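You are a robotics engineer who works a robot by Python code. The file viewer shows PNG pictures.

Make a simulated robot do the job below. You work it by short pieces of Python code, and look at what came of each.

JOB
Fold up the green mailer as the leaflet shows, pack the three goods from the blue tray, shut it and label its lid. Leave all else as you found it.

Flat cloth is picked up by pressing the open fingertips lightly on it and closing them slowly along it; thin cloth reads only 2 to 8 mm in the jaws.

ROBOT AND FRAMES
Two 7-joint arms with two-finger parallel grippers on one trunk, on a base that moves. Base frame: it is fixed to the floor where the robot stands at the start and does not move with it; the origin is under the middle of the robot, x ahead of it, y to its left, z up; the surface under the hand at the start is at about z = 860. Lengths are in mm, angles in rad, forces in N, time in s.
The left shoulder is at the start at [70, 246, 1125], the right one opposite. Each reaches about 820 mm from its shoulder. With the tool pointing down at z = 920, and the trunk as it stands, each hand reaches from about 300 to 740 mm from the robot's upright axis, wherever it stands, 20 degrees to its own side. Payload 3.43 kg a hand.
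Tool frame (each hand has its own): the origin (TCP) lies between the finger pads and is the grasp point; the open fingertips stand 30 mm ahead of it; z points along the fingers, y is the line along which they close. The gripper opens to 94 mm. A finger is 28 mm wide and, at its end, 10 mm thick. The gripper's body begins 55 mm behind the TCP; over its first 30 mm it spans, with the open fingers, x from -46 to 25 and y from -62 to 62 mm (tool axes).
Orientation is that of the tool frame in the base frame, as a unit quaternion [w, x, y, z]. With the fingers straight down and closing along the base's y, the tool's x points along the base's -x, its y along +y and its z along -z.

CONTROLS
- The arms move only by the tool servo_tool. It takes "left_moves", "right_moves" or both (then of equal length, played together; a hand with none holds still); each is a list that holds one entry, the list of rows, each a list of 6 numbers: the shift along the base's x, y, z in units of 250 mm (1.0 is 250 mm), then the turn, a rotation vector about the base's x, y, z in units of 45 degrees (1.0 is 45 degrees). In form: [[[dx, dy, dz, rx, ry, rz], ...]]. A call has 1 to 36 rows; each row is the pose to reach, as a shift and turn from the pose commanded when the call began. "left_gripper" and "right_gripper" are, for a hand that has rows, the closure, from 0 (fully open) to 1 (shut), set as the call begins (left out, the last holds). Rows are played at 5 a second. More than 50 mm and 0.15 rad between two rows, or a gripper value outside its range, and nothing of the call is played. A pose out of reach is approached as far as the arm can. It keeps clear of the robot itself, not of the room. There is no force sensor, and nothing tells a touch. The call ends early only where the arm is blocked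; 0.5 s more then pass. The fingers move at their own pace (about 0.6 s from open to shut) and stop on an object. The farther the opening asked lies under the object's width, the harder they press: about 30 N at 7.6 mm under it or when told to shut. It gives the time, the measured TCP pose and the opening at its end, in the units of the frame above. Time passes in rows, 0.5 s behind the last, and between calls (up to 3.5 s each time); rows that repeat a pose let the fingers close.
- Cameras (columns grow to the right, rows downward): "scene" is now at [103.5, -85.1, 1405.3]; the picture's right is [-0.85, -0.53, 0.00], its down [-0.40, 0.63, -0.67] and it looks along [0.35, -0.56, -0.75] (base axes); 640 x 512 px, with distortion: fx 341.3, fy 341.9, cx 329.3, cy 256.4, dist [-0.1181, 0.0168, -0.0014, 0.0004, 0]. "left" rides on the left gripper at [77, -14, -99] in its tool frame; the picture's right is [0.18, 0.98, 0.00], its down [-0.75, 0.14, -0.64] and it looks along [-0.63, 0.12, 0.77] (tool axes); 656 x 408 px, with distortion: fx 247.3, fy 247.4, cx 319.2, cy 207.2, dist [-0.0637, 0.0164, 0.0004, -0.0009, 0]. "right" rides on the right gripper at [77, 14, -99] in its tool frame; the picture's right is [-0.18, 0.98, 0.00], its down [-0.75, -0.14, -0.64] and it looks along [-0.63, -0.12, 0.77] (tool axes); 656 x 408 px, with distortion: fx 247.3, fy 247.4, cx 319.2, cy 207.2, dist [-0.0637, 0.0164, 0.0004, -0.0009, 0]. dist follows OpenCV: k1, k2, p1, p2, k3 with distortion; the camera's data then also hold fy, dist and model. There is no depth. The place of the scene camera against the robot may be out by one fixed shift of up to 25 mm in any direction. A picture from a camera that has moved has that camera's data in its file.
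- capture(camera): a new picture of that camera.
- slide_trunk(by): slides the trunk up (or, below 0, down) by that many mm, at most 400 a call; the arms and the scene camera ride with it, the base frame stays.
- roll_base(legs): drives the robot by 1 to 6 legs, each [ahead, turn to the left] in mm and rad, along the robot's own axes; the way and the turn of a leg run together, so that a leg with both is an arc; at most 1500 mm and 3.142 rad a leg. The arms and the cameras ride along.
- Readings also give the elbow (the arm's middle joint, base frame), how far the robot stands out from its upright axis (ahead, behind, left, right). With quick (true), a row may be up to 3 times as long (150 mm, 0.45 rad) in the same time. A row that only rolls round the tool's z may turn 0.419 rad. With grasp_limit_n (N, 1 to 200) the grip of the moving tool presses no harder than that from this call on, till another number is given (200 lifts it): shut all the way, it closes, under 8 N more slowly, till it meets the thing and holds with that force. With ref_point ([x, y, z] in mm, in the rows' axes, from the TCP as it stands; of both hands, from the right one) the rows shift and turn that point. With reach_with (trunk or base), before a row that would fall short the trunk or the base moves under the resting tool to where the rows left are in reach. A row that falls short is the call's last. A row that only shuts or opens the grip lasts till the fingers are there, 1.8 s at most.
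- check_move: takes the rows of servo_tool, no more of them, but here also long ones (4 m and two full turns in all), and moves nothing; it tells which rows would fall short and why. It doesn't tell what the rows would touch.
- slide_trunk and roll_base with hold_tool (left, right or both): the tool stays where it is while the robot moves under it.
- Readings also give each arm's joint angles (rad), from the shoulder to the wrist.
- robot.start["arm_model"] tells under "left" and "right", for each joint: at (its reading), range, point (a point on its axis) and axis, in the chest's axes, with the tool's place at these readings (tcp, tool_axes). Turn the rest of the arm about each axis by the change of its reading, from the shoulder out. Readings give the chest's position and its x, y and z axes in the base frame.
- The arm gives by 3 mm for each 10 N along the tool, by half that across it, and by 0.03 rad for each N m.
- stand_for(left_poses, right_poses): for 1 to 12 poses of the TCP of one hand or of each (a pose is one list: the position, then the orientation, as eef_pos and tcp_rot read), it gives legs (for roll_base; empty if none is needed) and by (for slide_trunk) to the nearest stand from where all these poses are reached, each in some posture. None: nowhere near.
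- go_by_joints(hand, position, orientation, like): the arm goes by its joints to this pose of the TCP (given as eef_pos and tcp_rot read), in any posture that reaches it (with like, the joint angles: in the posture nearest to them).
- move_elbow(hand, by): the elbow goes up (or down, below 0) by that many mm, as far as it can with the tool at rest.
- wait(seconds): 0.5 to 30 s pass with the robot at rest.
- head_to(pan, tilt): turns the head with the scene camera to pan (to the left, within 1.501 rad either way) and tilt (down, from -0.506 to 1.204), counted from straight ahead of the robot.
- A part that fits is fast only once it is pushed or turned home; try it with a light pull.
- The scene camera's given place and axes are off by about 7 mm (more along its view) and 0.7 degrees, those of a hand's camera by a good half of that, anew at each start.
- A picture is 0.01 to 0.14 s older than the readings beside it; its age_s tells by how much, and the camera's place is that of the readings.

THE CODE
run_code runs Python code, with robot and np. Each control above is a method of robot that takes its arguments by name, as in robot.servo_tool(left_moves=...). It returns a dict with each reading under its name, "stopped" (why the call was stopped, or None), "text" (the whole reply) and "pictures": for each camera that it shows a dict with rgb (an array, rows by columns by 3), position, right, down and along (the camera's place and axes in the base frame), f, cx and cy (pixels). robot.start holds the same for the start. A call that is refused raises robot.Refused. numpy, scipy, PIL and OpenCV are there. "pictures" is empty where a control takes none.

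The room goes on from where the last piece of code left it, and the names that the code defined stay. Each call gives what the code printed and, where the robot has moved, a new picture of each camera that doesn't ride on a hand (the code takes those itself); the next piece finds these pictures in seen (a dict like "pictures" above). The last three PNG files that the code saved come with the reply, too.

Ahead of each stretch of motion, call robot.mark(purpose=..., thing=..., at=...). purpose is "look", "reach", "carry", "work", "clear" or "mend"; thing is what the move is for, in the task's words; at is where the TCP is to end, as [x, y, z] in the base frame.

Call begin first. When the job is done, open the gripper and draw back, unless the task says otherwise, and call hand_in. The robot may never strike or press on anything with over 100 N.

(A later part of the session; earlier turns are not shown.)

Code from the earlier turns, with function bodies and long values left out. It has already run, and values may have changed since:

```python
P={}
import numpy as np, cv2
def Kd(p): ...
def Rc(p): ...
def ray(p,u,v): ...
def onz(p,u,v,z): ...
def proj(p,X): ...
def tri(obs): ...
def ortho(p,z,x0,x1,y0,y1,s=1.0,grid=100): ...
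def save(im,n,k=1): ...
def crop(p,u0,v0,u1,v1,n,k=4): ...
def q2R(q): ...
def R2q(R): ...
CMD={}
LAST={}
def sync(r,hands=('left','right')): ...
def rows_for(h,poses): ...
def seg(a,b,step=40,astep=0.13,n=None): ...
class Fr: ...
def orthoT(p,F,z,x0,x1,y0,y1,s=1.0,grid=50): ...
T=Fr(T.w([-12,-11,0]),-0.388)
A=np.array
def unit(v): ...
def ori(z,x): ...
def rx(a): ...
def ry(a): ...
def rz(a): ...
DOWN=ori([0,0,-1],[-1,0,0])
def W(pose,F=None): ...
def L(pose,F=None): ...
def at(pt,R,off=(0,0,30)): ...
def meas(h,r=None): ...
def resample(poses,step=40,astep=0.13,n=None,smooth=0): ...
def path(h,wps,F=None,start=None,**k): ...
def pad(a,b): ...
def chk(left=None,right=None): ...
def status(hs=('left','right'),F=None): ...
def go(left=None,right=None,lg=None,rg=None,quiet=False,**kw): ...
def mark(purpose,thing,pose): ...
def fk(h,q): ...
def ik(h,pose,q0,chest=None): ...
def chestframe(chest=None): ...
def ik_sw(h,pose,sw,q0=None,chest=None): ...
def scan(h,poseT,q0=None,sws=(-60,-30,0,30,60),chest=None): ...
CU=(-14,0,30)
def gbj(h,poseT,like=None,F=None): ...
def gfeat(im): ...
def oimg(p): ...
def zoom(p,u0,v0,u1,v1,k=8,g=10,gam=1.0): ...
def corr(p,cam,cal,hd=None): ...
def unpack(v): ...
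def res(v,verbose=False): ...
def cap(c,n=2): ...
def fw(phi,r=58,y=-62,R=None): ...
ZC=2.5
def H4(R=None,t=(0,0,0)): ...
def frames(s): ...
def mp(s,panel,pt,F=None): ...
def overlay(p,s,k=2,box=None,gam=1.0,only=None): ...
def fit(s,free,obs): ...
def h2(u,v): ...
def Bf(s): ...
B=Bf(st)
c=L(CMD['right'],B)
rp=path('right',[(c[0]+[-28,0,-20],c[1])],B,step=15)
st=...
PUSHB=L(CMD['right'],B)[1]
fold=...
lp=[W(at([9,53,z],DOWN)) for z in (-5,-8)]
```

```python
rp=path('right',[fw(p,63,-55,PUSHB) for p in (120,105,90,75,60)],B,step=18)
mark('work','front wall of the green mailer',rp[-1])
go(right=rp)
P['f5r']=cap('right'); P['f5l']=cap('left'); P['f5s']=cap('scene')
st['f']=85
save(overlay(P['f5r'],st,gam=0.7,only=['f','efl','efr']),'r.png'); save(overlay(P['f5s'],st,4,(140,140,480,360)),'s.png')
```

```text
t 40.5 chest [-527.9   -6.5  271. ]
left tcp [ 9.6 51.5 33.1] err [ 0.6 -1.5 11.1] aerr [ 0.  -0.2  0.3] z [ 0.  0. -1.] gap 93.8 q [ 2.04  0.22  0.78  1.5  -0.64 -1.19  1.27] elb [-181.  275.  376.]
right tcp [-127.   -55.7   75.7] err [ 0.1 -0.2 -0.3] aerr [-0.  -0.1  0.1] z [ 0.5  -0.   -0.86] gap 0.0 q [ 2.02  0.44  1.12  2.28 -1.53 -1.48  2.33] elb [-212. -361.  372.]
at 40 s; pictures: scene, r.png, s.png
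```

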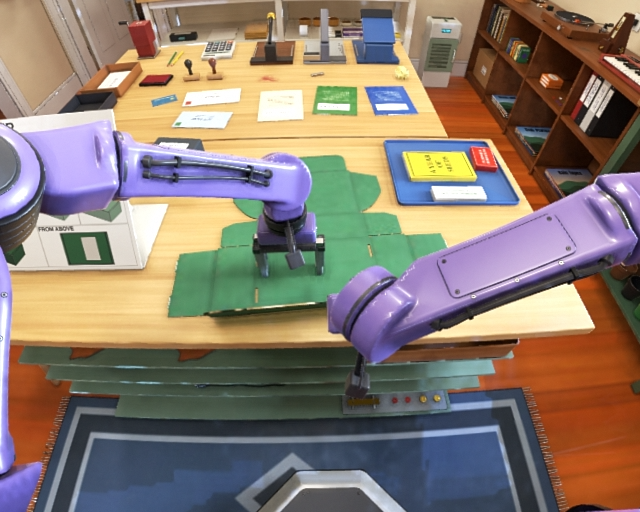

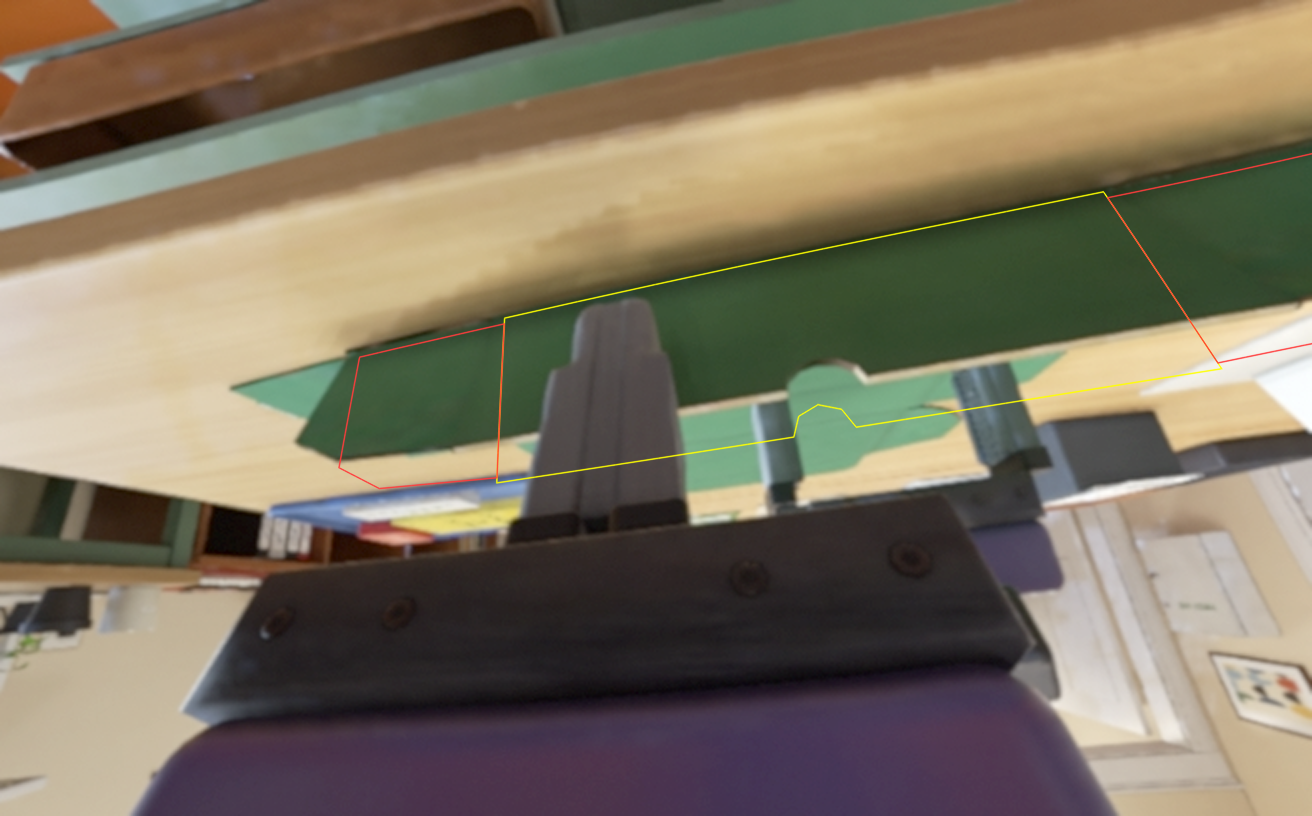

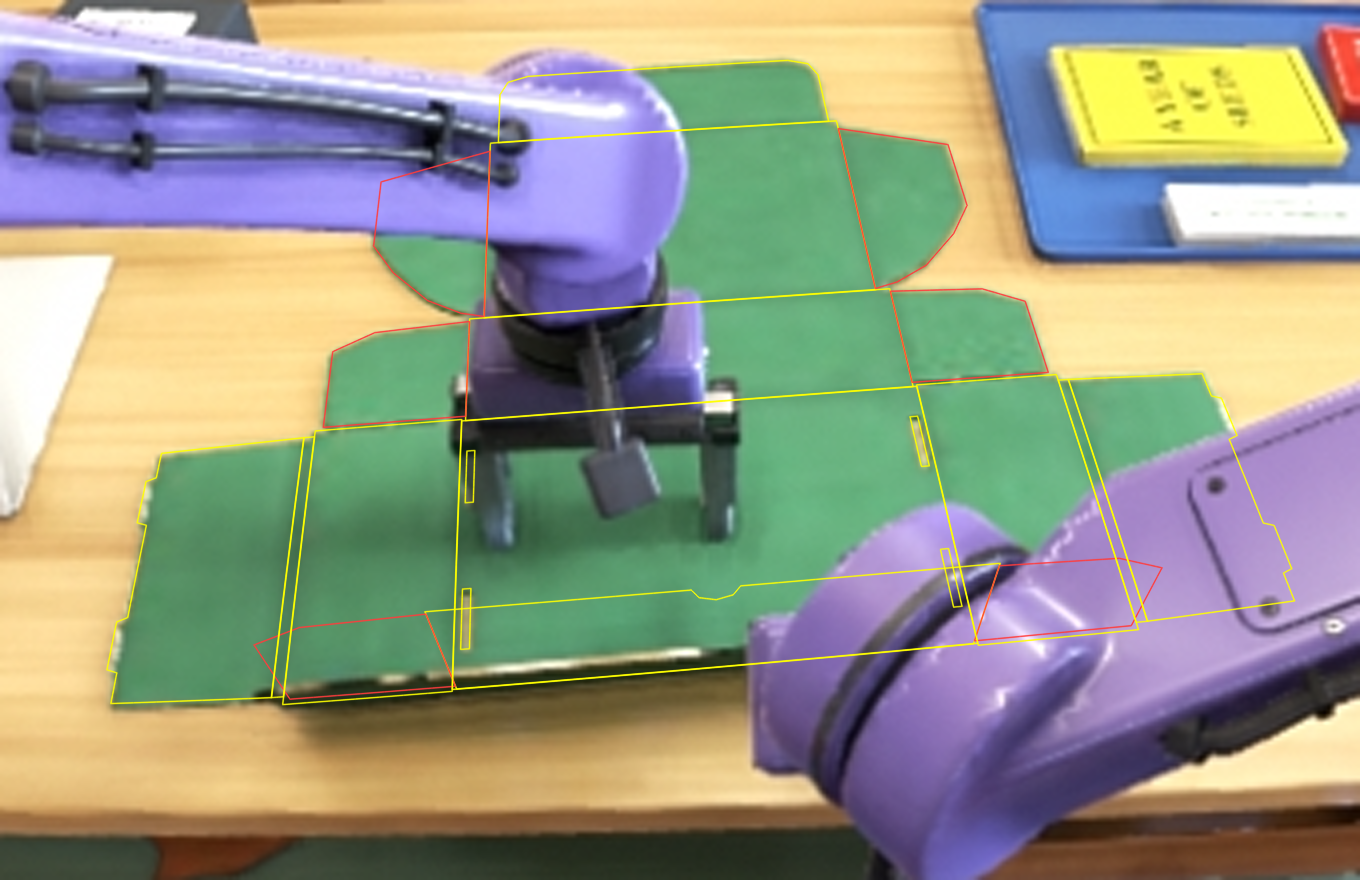

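```python
st=fit(st,['f'],[(P['f5r'],'f',(-74,-10),h2(786,392)),(P['f5r'],'f',(-74,10),h2(868,379)),(P['f5r'],'efr',(-57,-74),h2(296,441))])
m=L(meas('right'),B); cpt=m[0]+m[1].apply(CU); print(cpt,np.degrees(np.arctan2(cpt[2]-2.5,-(cpt[0]+79))))
print(B.l(T.w(mp(st,'f',(-74,-55,-1)))))
print(fit(st,['f'],[(P['f4l'],'f',(-74,-10),h2(324,297)),(P['f4l'],'f',(-74,10),h2(458,313)),(P['f4r'],'f',(-74,-117),h2(470,438))])['f'])
save(zoom(P['f4l'],130,100,330,200,6,gam=0.6),'l.png')
save(zoom(P['f4r'],0,80,330,240,4,gam=0.8,g=20),'r.png')
```

```text
{'f': 64.4} res [ 3.9 -1.2 -1.2 -0.9  2.4  0.9]
[-110.34619238  -55.15025318   56.78730238] 59.99730579753191
[-111.83800186  -55.           68.82243688]
Traceback (most recent call last):
  File "code29", line 5, in <module>
    print(fit(st,['f'],[(P['f4l'],'f',(-74,-10),h2(324,297)),(P['f4l'],'f',(-74,10),h2(458,313)),(P['f4r'],'f',(-74,-117),h2(470,438))])['f'])
          ~~~^^^^^^^^^^^^^^^^^^^^^^^^^^^^^^^^^^^^^^^^^^^^^^^^^^^^^^^^^^^^^^^^^^^^^^^^^^^^^^^^^^^^^^^^^^^^^^^^^^^^^^^^^^^^^^^^^^^^^^^^^^^
  File "code23", line 44, in fit
    r=least_squares(f,[float(s[k]) for k in free]); t=dict(s); t.update(zip(free,map(float,r.x)))
ValueError: Residuals are not finite in the initial point.
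at 40 s; pictures: none, as the robot has not moved
```

```python
CL=(14,0,30)
def fwl(phi,r,y=-55,R=None):
    a=np.radians(phi); return at([-79-r*np.cos(a),y,3.6+r*np.sin(a)],R or PUSHB,CL)
lp=[W(at(p,DOWN)) for p in ([9,53,5],[16,53.5,11],[28,54,11],[33,54,4],[33,54,-3],[33,54,-8])]
fold=path('right',[fw(p,r,-55,PUSHB) for p,r in [(66,63),(78,63),(90,63),(105,64),(120,66),(135,68),(150,70)]]+[fwl(160,42),fwl(168,42),fwl(177,42)],B,step=12)
fold=[CMD['right']]*5+fold
chk(lp,fold)
mark('work','front wall of the green mailer',fold[-1])
go(lp,fold)
P['f6r']=cap('right'); P['f6l']=cap('left'); P['f6s']=cap('scene')
st['f']=172
save(overlay(P['f6r'],st,gam=0.7,only=['f','efl','efr']),'r.png'); save(overlay(P['f6l'],st),'l.png')
```

```text
every row is in reach
t 44.2 chest [-533.9   -8.4  272.7]
left tcp [31.  54.3 33. ] err [-2.   0.3 11. ] aerr [ 0.1 -0.9  0.3] z [ 0.02  0.   -1.  ] gap 94.3 q [ 1.98  0.21  0.8   1.38 -0.63 -1.23  1.22] elb [-173.  269.  362.]
right tcp [-35.7 -49.5  53.5] err [-6.1  1.6 14.7] aerr [ 0.1 -0.7  0.4] z [ 0.51  0.   -0.86] gap 0.0 q [ 1.87  0.39  1.12  1.95 -1.61 -1.36  2.05] elb [-196. -347.  336.]
at 45 s; pictures: scene, r.png, l.png
```

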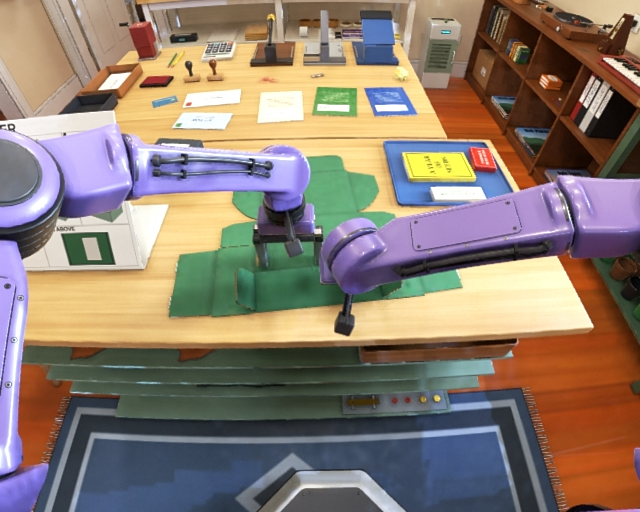

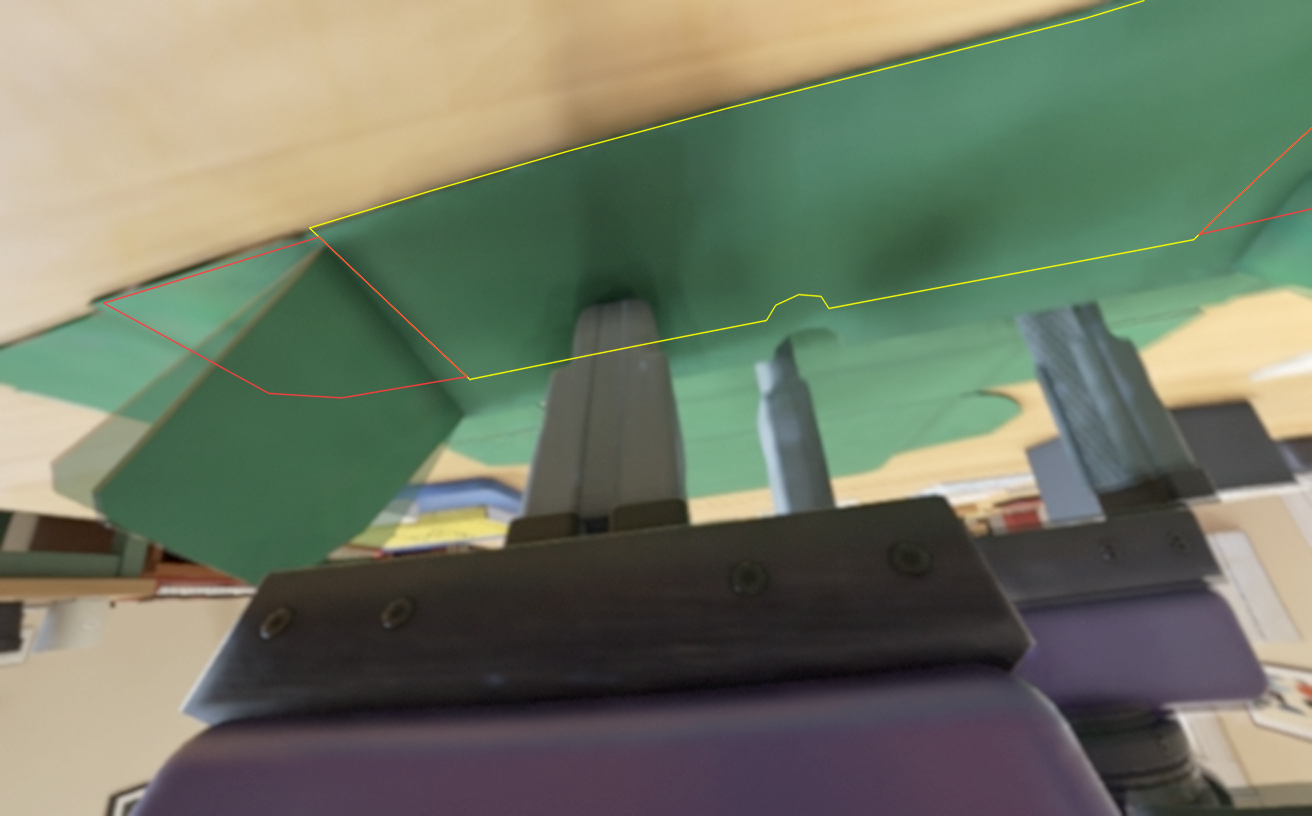

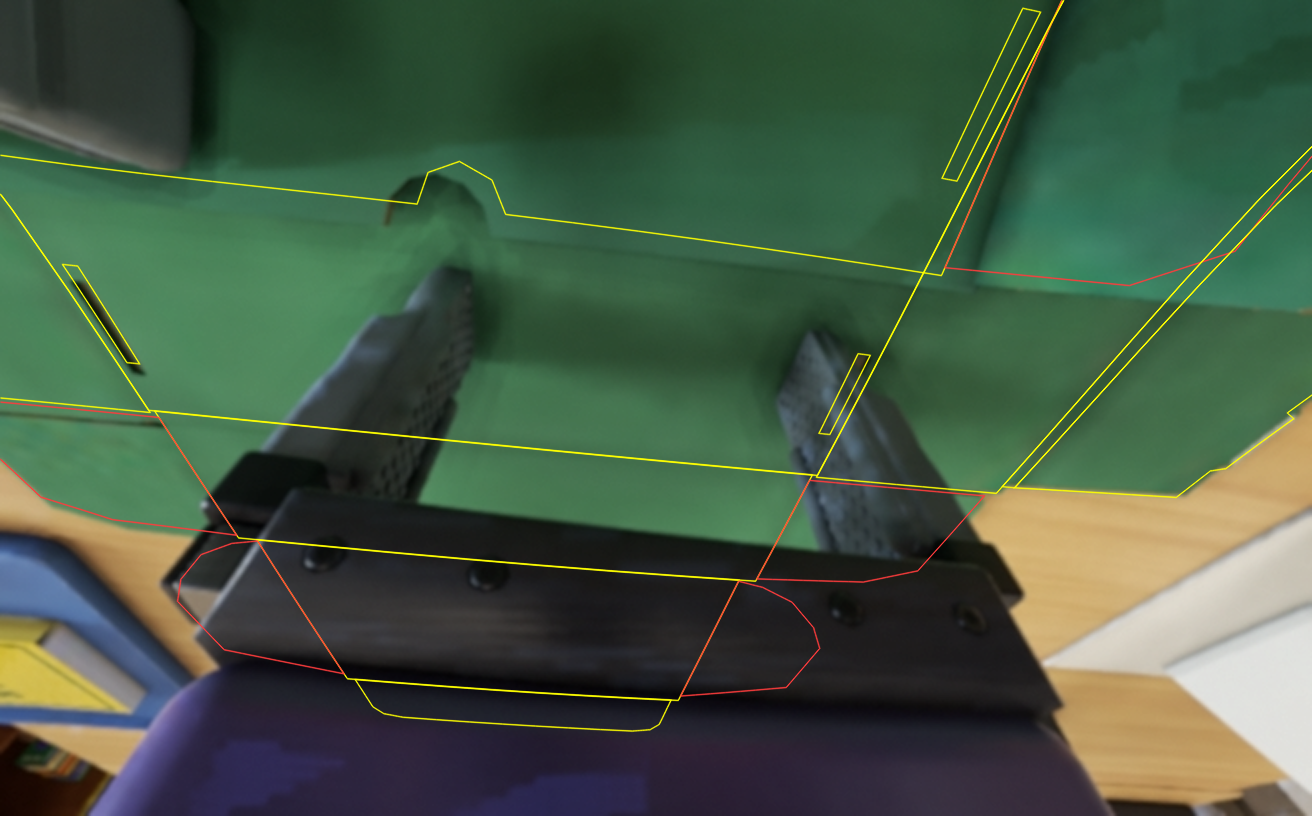

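```python
rp=path('right',[fwl(160,42),fw(140,68,-55,PUSHB),fw(120,66,-55,PUSHB)]+[fw(p,63,-55,PUSHB) for p in (105,90,75,60,52)],B,step=18)
mark('mend','front wall of the green mailer',rp[-1])
go(right=rp)
P['f7r']=cap('right'); P['f7l']=cap('left'); P['f7s']=cap('scene')
st['f']=74
save(overlay(P['f7r'],st,gam=0.7,only=['f','efl','efr']),'r.png'); save(overlay(P['f7s'],st,4,(140,140,480,360)),'s.png'); save(P['f7l']['rgb'],'l.png',2)
```

```text
t 47.1 chest [-529.1   -6.6  273.4]
left tcp [31.4 54.3 32.8] err [-1.6  0.3 10.8] aerr [-0.  -0.4  0.2] z [ 0.01 -0.   -1.  ] gap 94.3 q [ 1.99  0.21  0.8   1.39 -0.62 -1.24  1.23] elb [-172.  267.  363.]
right tcp [-135.3  -54.9   72.2] err [-0.9  1.1  1.1] aerr [ 0.  -0.4  0.1] z [ 0.51 -0.   -0.86] gap 0.0 q [ 2.02  0.42  1.11  2.3  -1.54 -1.48  2.37] elb [-210. -357.  374.]
at 47 s; pictures: scene, r.png, s.png, l.png
```

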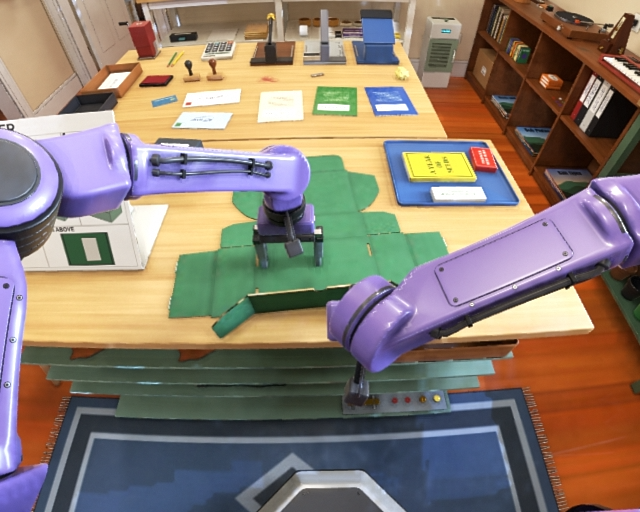

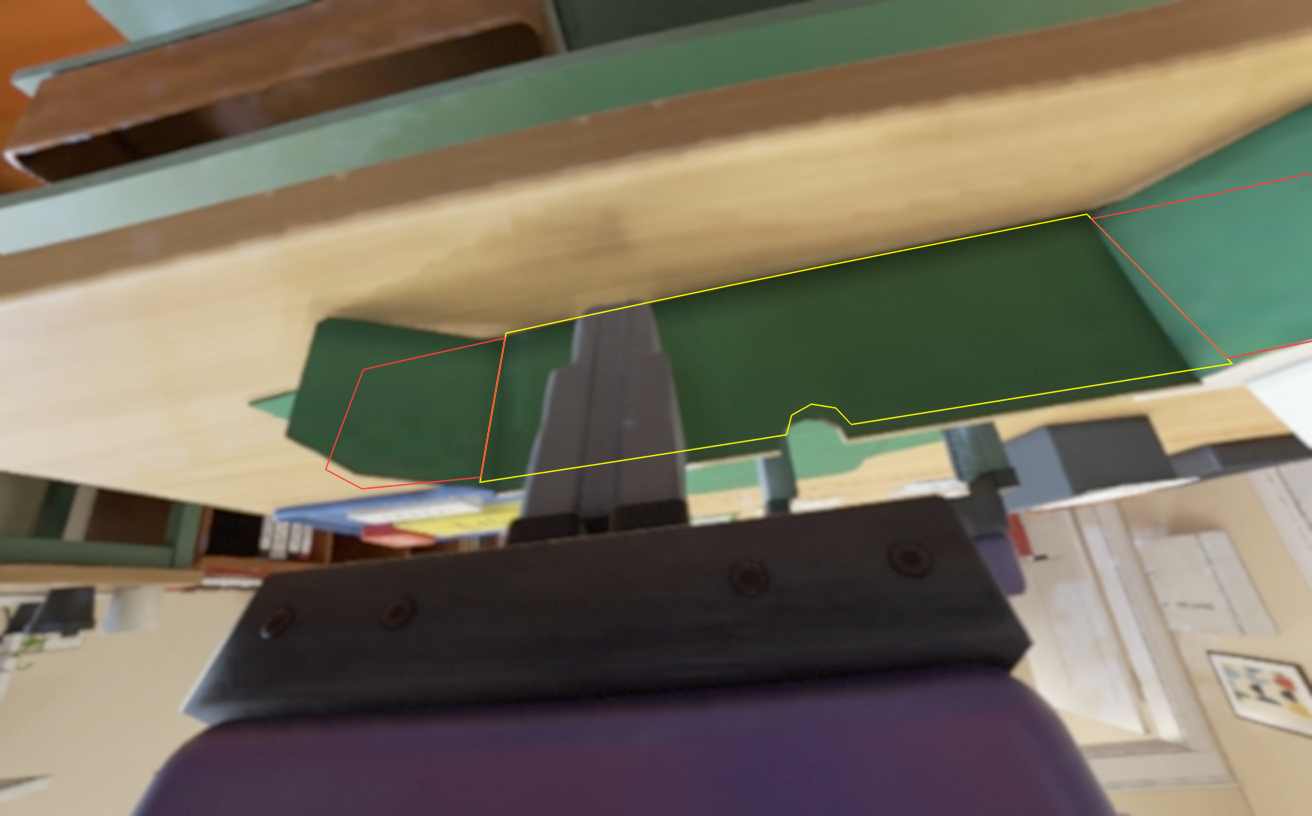

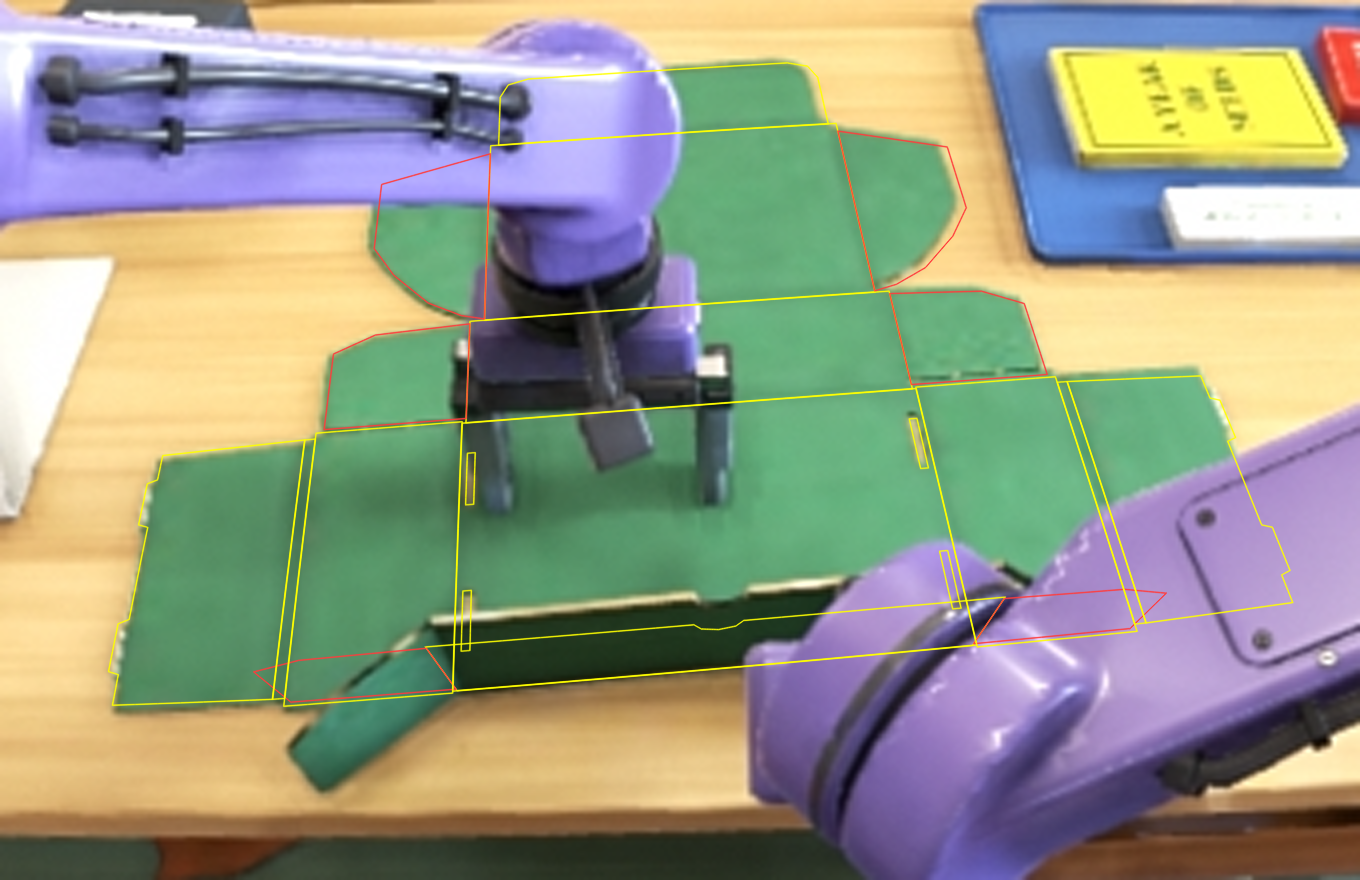

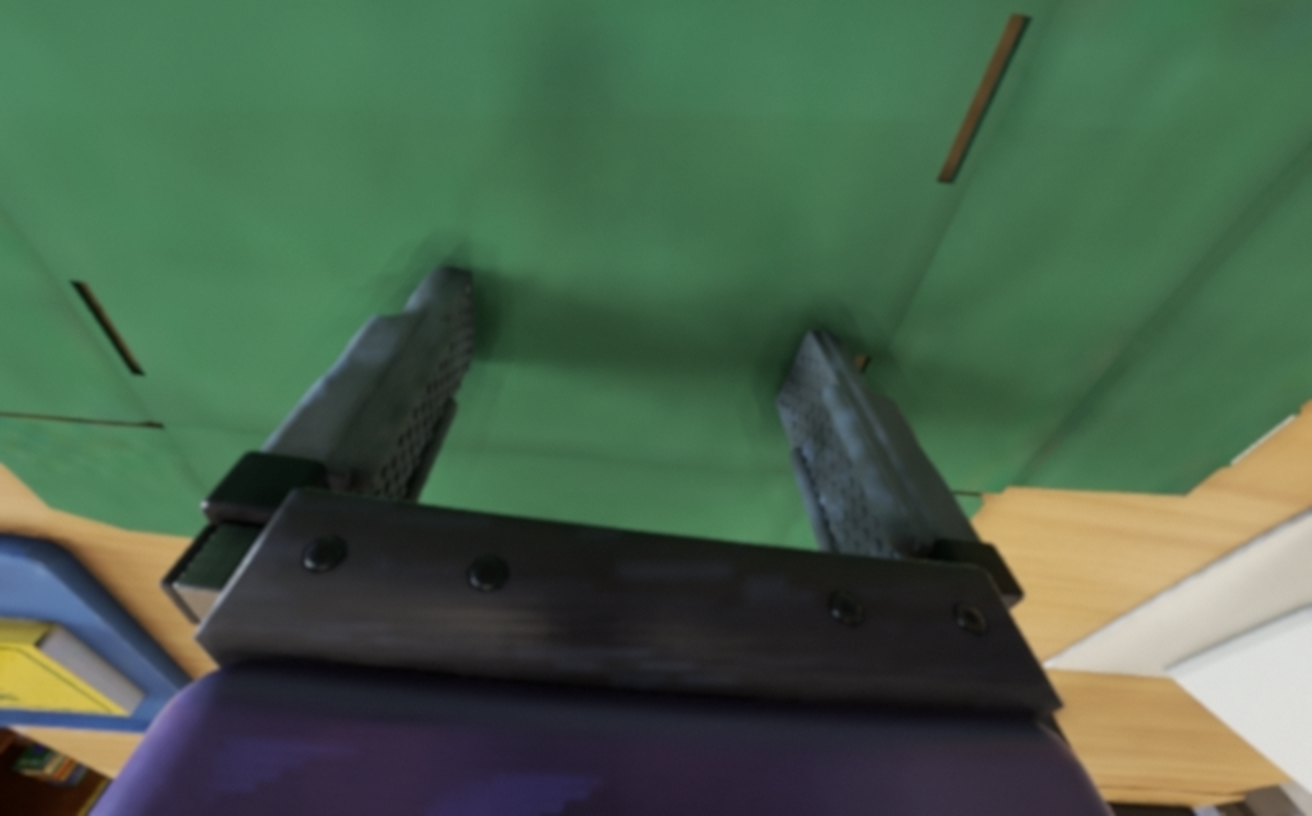

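```python
def z4(u,v,box=(140,140),k=4): return (box[0]+(u+0.5)/k-0.5,box[1]+(v+0.5)/k-0.5)
st.update(efl=-35,efr=-30,f=82)
st=fit(st,['x','y','yaw','f','efl','efr'],[(P['f7l'],'base',(-58.5,113.7,1),h2(1020,15)),(P['f7l'],'base',(-25.5,113.7,1),h2(946,182)),(P['f7l'],'base',(25.5,-113.7,1),h2(77,281)),(P['f7l'],'base',(58.5,-113.7,1),h2(138,374)),
 (P['f7r'],'f',(-74,-11),h2(787,441)),(P['f7r'],'f',(-74,11),h2(849,438)),(P['f7r'],'f',(-74,117),h2(1200,383)),(P['f7r'],'efr',(-57,-74),h2(286,436)),(P['f7r'],'efr',(-3,-74),h2(318,322)),
 (P['f7s'],'efl',(-57,74),z4(288,750)),(P['f7s'],'efl',(-3,74),z4(322,791)),(P['f7s'],'f',(-74,117),z4(430,620))])
print(mp(st,'efl',(-3,74)),mp(st,'efr',(-3,-74)))
s6=fit(dict(st,f=155,efr=-60),['f','efr'],[(P['f6l'],'f',(-74,-11),h2(387,224)),(P['f6l'],'f',(-74,11),h2(487,235)),(P['f6l'],'f',(-74,117),h2(972,290)),(P['f6r'],'efr',(-3,-74),h2(95,497))])
save(overlay(P['f7s'],st,4,(140,140,480,360)),'s.png')
save(overlay(P['f6s'],s6,5,(180,220,440,340)),'a.png')
```

```text
{'x': 8.2, 'y': 6.1, 'yaw': 4.2, 'f': 81.3, 'efl': -35.3, 'efr': -31.7} res [ 2.8  0.5  0.1  1.6 -2.1  0.1 -1.1  1.3 -3.8  4.3 -1.2  0.6  1.3 -0.3
  0.2  0.7  2.4 -1.5 -0.9  0.7 -0.5  0.4 -0.6  0.9]
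[-126.33789398  174.01959337   -0.99441474] [ -96.04335621 -182.06855394   -0.40207534]
{'f': 159.3, 'efr': -82.8} res [-3.2 -4.3  2.3 -4.   4.9 -0.   0.1  7.4]
at 47 s; pictures: s.png, a.png
```

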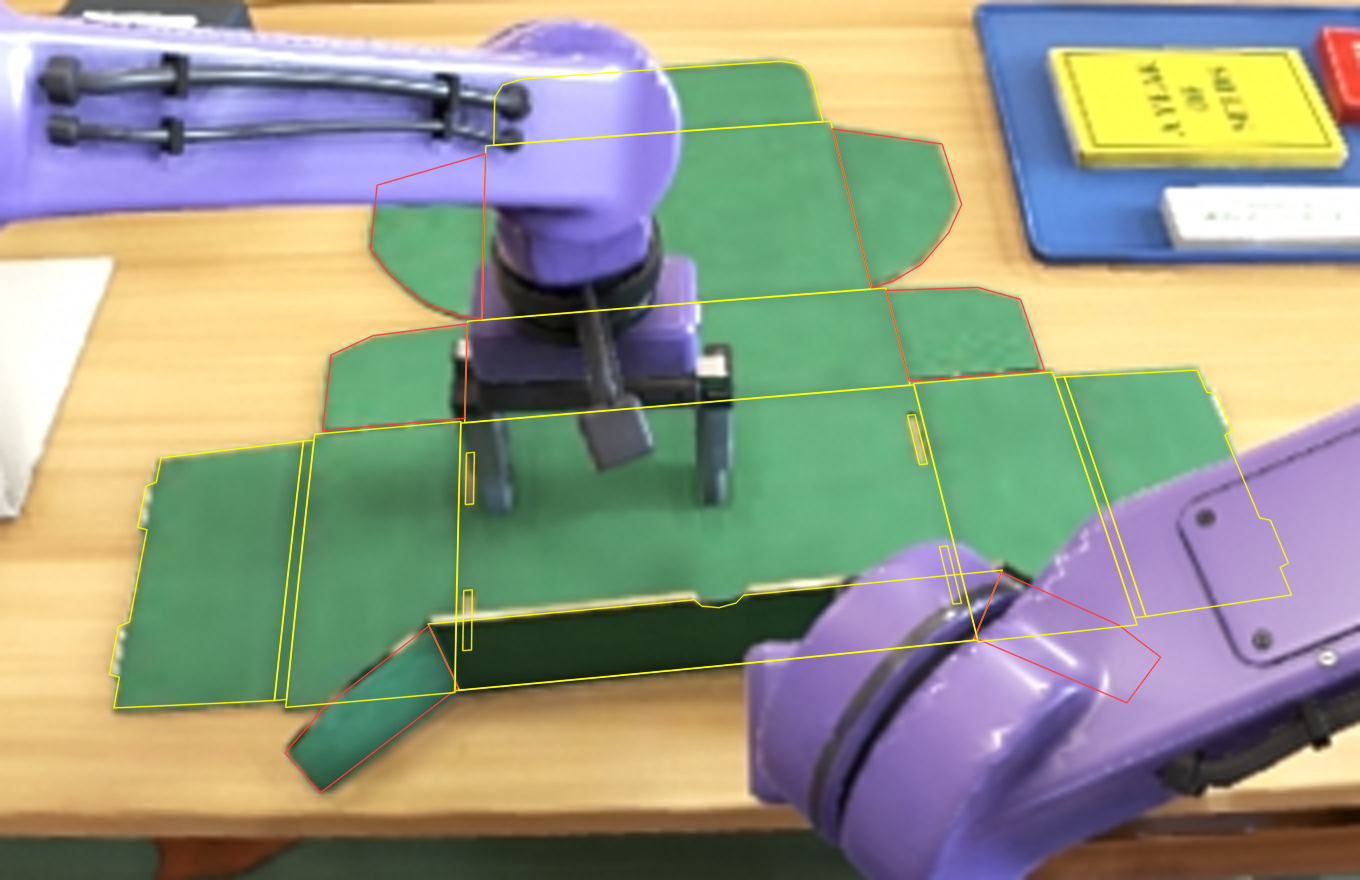

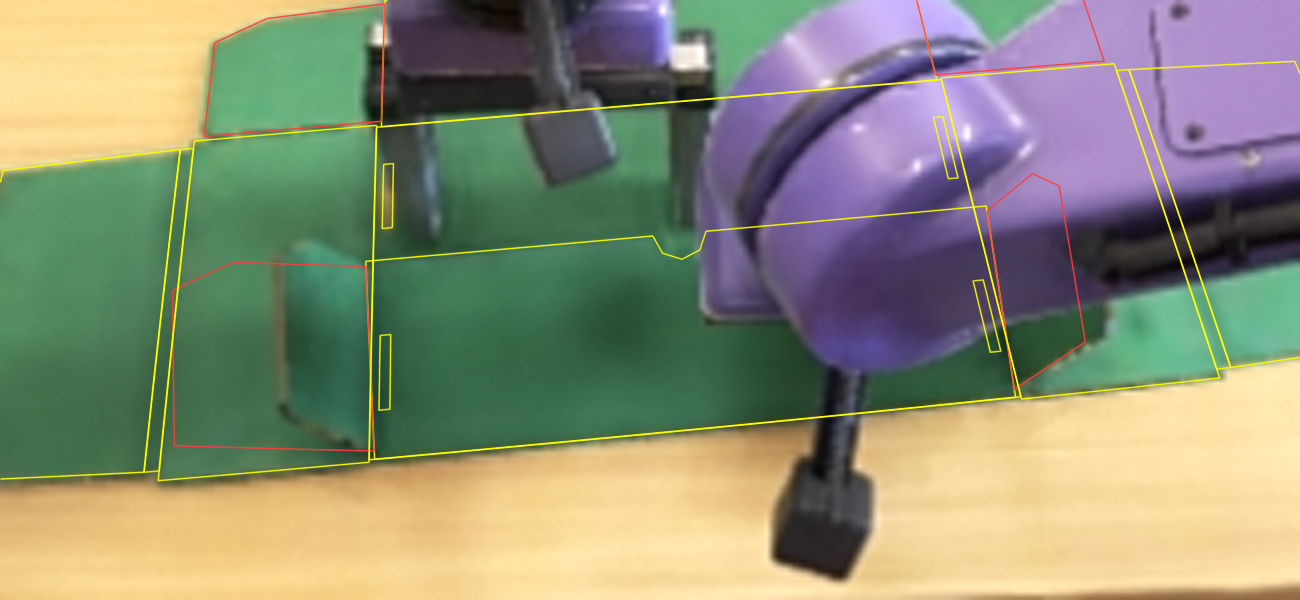

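```python
st2=dict(st,x=-60,y=6,yaw=0); B2=Bf(st2)
def toT(pose,F): return L(W(pose,F))
def about(pose,R,c): c=A(c,float); return (c+R.apply(pose[0]-c),R*pose[1])
DFAR=rz(180)*DOWN
def earpinch(th,e,pin=10,r=50,depth=22,cam=DFAR):
    "right back ear; tips at depth mm from the ear's crease; e = ear angle; pin = in-plane tilt"
    R=rz(pin)*rx(90)*cam
    p=at([79+r,-117-depth,ZC],R)
    p=about(p,rx(-e),[0,-117,ZC]); return about(p,ry(-th),[79,0,ZC])
def track(h,poses,q0,sw=20,chest=None,show=True):
    q=A(q0,float); worst=0
    for i,ps in enumerate(poses):
        q,e,e2,el=ik_sw(h,ps,sw,q,chest); worst=max(worst,e)
        if show: print('  ',i,q.round(2),round(e,1),round(e2,2),el.round())
    return worst
seq=[at([129,-191,1],rx(6)*DFAR,(0,47,30)),at([129,-180,8],rx(35)*DFAR,(0,47,30)),earpinch(0,25),earpinch(30,15),earpinch(60,5),earpinch(90,0),earpinch(120,0),earpinch(140,-8)]
print([ (s[1].apply([0,0,1]).round(2),s[1].apply([1,0,0]).round(2),s[1].apply([0,1,0]).round(2)) for s in seq[:3]+seq[5:6]])
for q0 in ([1.7,.35,1.2,1.2,-1.1,-1.3,-2.0],[1.7,.35,1.2,1.2,-1.1,-1.3,2.9],[1.7,.35,1.2,1.2,1,1.3,1.5],[1.7,.35,1.2,1.2,1,1.3,-1.5]):
    print(q0); track('right',[W(s,B2) for s in seq],q0)
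```

```text
[(array([ 0.  ,  0.1 , -0.99]), array([ 1., -0., -0.]), array([-0.  , -0.99, -0.1 ])), (array([ 0.  ,  0.57, -0.82]), array([ 1., -0., -0.]), array([-0.  , -0.82, -0.57])), (array([-0.17,  0.89, -0.42]), array([ 0.98,  0.16, -0.07]), array([-0.  , -0.42, -0.91])), (array([ 0.  ,  0.98, -0.17]), array([0.  , 0.17, 0.98]), array([ 1., -0., -0.]))]
[1.7, 0.35, 1.2, 1.2, -1.1, -1.3, -2.0]
   0 [ 1.72  0.41  1.2   1.22 -0.81 -1.5  -2.01] 0.0 0.0 [-195. -355.  298.]
   1 [ 1.74  0.62  1.14  1.27 -0.39 -1.22 -2.5 ] 0.0 0.0 [-221. -408.  298.]
   2 [ 1.44  0.47  1.18  0.76  0.37 -1.65 -2.91] 0.0 0.0 [-204. -371.  223.]
   3 [ 0.86  0.58  2.38  1.12 -0.54 -1.65 -2.99] 12.1 0.94 [-265. -402.  119.]
   4 [ 0.83  0.53  2.56  1.21 -0.59 -1.91 -2.99] 85.9 0.99 [-263. -393.  112.]
   5 [ 1.03  0.36  2.56  0.73  0.15 -2.85 -2.99] 140.0 0.88 [-219. -349.  148.]
   6 [ 0.97  0.44  2.56  1.16  0.01 -2.85 -2.99] 211.5 0.77 [-234. -370.  136.]
   7 [ 0.9   0.43  2.56  1.56 -0.3  -2.85 -2.99] 238.0 0.97 [-242. -368.  121.]
[1.7, 0.35, 1.2, 1.2, -1.1, -1.3, 2.9]
   0 [ 2.21 -0.39 -0.19  1.39  1.05 -1.    2.99] 32.7 1.42 [-231. -157.  407.]
   1 [ 2.16  0.16  0.18  1.34  0.82 -1.06  2.99] 15.2 0.92 [-214. -303.  403.]
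   2 [ 1.72  0.36  0.48  0.95  1.01 -1.54  2.99] 19.4 0.59 [-194. -354.  285.]
   3 [ 1.51  0.67  1.12  1.1   0.42 -1.35  2.66] 0.0 0.0 [-230. -422.  240.]
   4 [ 1.51  0.73  1.1   1.19  0.54 -1.35  2.03] 0.0 0.0 [-241. -437.  241.]
   5 [ 1.56  0.82  1.05  1.35  0.55 -1.27  1.44] 0.0 0.0 [-256. -455.  251.]
   6 [ 1.6   0.92  0.98  1.54  0.58 -1.1   0.74] 0.0 0.0 [-279. -477.  257.]
   7 [ 1.62  0.93  0.97  1.57  0.48 -1.08  0.44] 0.0 0.0 [-281. -479.  261.]
[1.7, 0.35, 1.2, 1.2, 1, 1.3, 1.5]
   0 [1.72 0.41 1.2  1.22 1.46 1.5  0.26] 0.0 0.0 [-195. -355.  298.]
   1 [ 1.74  0.62  1.14  1.27  2.08  1.21 -0.02] 0.0 0.0 [-221. -408.  298.]
   2 [ 1.44  0.47  1.18  0.76  2.51  1.65 -0.76] 0.0 0.0 [-204. -371.  223.]
   3 [ 1.51  0.67  1.12  1.1   2.8   1.35 -1.24] 0.0 0.0 [-230. -422.  240.]
   4 [ 1.47  0.75  1.18  1.19  2.85  1.35 -1.83] 0.5 0.06 [-244. -439.  233.]
   5 [ 1.46  0.85  1.21  1.34  2.85  1.26 -2.33] 0.8 0.11 [-263. -460.  234.]
   6 [ 1.34  0.99  1.34  1.54  2.85  1.08 -2.8 ] 1.5 0.22 [-297. -486.  220.]
   7 [ 1.22  1.01  1.53  1.58  2.62  1.08 -2.99] 3.8 0.32 [-307. -490.  205.]
[1.7, 0.35, 1.2, 1.2, 1, 1.3, -1.5]
   0 [1.72 0.41 1.2  1.22 1.46 1.5  0.26] 0.0 0.0 [-195. -355.  298.]
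   1 [ 1.74  0.62  1.14  1.27  2.08  1.21 -0.02] 0.0 0.0 [-221. -408.  298.]
   2 [ 1.44  0.47  1.18  0.76  2.51  1.65 -0.76] 0.0 0.0 [-204. -371.  223.]
   3 [ 1.51  0.67  1.12  1.1   2.8   1.35 -1.24] 0.0 0.0 [-230. -422.  240.]
   4 [ 1.47  0.75  1.18  1.19  2.85  1.35 -1.83] 0.5 0.06 [-244. -439.  233.]
   5 [ 1.46  0.85  1.21  1.34  2.85  1.26 -2.33] 0.8 0.11 [-263. -460.  234.]
   6 [ 1.34  0.99  1.34  1.54  2.85  1.08 -2.8 ] 1.5 0.22 [-297. -486.  220.]
   7 [ 1.22  1.01  1.53  1.58  2.62  1.08 -2.99] 3.8 0.32 [-307. -490.  205.]
at 47 s; pictures: none, as the robot has not moved
```

```python
B=Bf(st)
HT=ry(-12)*DOWN
def hold(z,F,x=-50,y=-10,R=HT): return W(at([x,y,z],R,CL),F)
def lerpF(a,b,t): return Fr(a.o+(b.o-a.o)*t,a.yaw+(b.yaw-a.yaw)*t)
c=L(CMD['left'],B)
lp=[CMD['left']]*2+path('left',[(c[0]+[0,0,14],c[1]),(c[0]+[-12,-10,26],c[1]),at([-46,-6,14],HT,CL),at([-50,-10,6],HT,CL)],B,step=25,smooth=1)+[hold(0,B),hold(-3,B)]
drag=[hold(-3,lerpF(B,B2,t)) for t in (0.08,0.25,0.45,0.65,0.85,1.0)]+[hold(-7,B2)]
G0=40.; OP=(0,-G0/2,30)
RL=rx(5.5)*DOWN
hov=at([128,-203,32],RL,OP)
rp=path('right',[at([-135,-85,95],ry(-22)*DOWN),at([-95,-170,115],ry(-10)*DOWN),at([20,-185,100],RL),toT(hov,B2)],smooth=2,step=28)
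print(len(lp),len(rp)); chk(lp+drag,rp)
def earp(th,e,pin,r=55,depth=13):
    R=rz(pin)*rx(90)*DOWN
    p=at([79+r,-117-depth,ZC],R)
    p=about(p,rx(-e),[0,-117,ZC]); return about(p,ry(-th),[79,0,ZC])
seq=[at([128,-191,1],RL,OP),at([128,-184,15],rx(45)*DOWN,OP),at([128,-137,11],rx(65)*DOWN,OP),earp(24,25,0),earp(50,15,10),earp(80,5,22),earp(112,0,30)]
track('right',[W(s,B2) for s in seq],LAST['right_joint angles'])
for s in seq: print((s[0]+s[1].apply([103,14,-110])).round(),(s[0]+s[1].apply([0,0,-190])).round())
```

```text
9 13
every row is in reach
   0 [ 1.72  0.47  1.18  1.25 -0.82 -1.49  1.1 ] 0.0 0.0 [-202. -371.  299.]
   1 [ 1.69  0.7   1.11  1.23 -0.17 -1.22  0.41] 0.0 0.0 [-234. -428.  284.]
   2 [ 1.55  0.66  1.13  1.14  0.25 -1.23  0.09] 0.0 0.0 [-227. -418.  251.]
   3 [ 1.59  0.77  1.07  1.36  0.26 -0.92 -0.48] 0.0 0.0 [-247. -446.  260.]
   4 [ 1.58  0.77  1.08  1.32  0.39 -1.1  -0.93] 0.0 0.0 [-247. -446.  258.]
   5 [ 1.67  0.82  1.05  1.42  0.25 -1.1  -1.34] 0.0 0.0 [-256. -455.  275.]
   6 [ 1.83  0.97  0.92  1.77  0.04 -0.68 -1.92] 0.0 0.0 [-293. -487.  298.]
[  25. -171.  144.] [ 128. -192.  222.]
[  25. -259.  138.] [ 128. -325.  185.]
[  25. -250.  101.] [ 128. -328.  122.]
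[   4. -250.   54.] [  89. -328.  115.]
[  21. -276.   22.] [  93. -339.  112.]
[  52. -296.   19.] [  84. -333.  141.]
[  53. -303.   30.] [  17. -321.  155.]
at 47 s; pictures: scene
```

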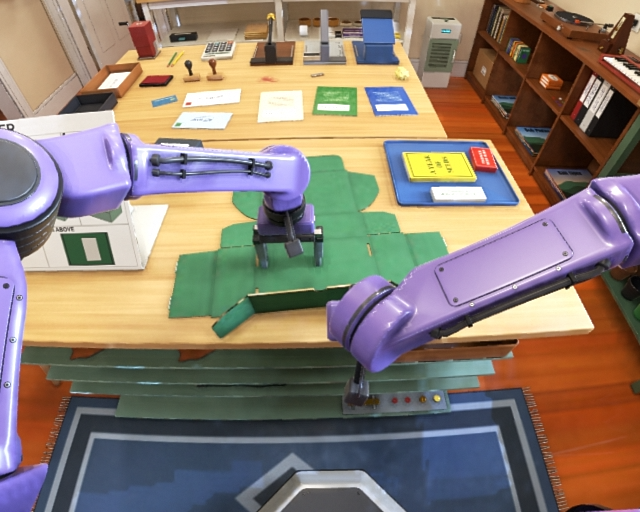

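```python
def gclose(gap): return float(np.clip(1-gap/94.,0,1))
mark('reach','back wall of the green mailer',rp[-1])
go(lp+drag,rp,rg=gclose(G0))
P['g1r']=cap('right'); P['g1l']=cap('left'); P['g1s']=cap('scene')
st2=dict(st,x=-60,y=6,yaw=0,f=76)
save(overlay(P['g1r'],st2),'r.png'); save(overlay(P['g1s'],st2,3,(120,150,520,400)),'s.png'); save(overlay(P['g1l'],st2),'l.png')
```

```text
t 51.3 chest [-526.    -7.   272.8]
left tcp [-99.6  -5.4  34.4] err [ 2.9 -1.4  9.1] aerr [ 0.  -0.7  0.3] z [ 0.22  0.   -0.98] gap 93.6 q [ 2.34  0.02  0.74  1.97 -0.98 -0.8   1.77] elb [-225.  216.  451.]
right tcp [  69.4 -181.2   62.6] err [ 1.4 -1.3 -1.2] aerr [ 0.  -0.1 -0.1] z [ 0.   0.1 -1. ] gap 39.9 q [ 1.74  0.53  1.25  1.29 -0.82 -1.58  1.13] elb [-204. -384.  303.]
at 51 s; pictures: scene, r.png, s.png, l.png
```

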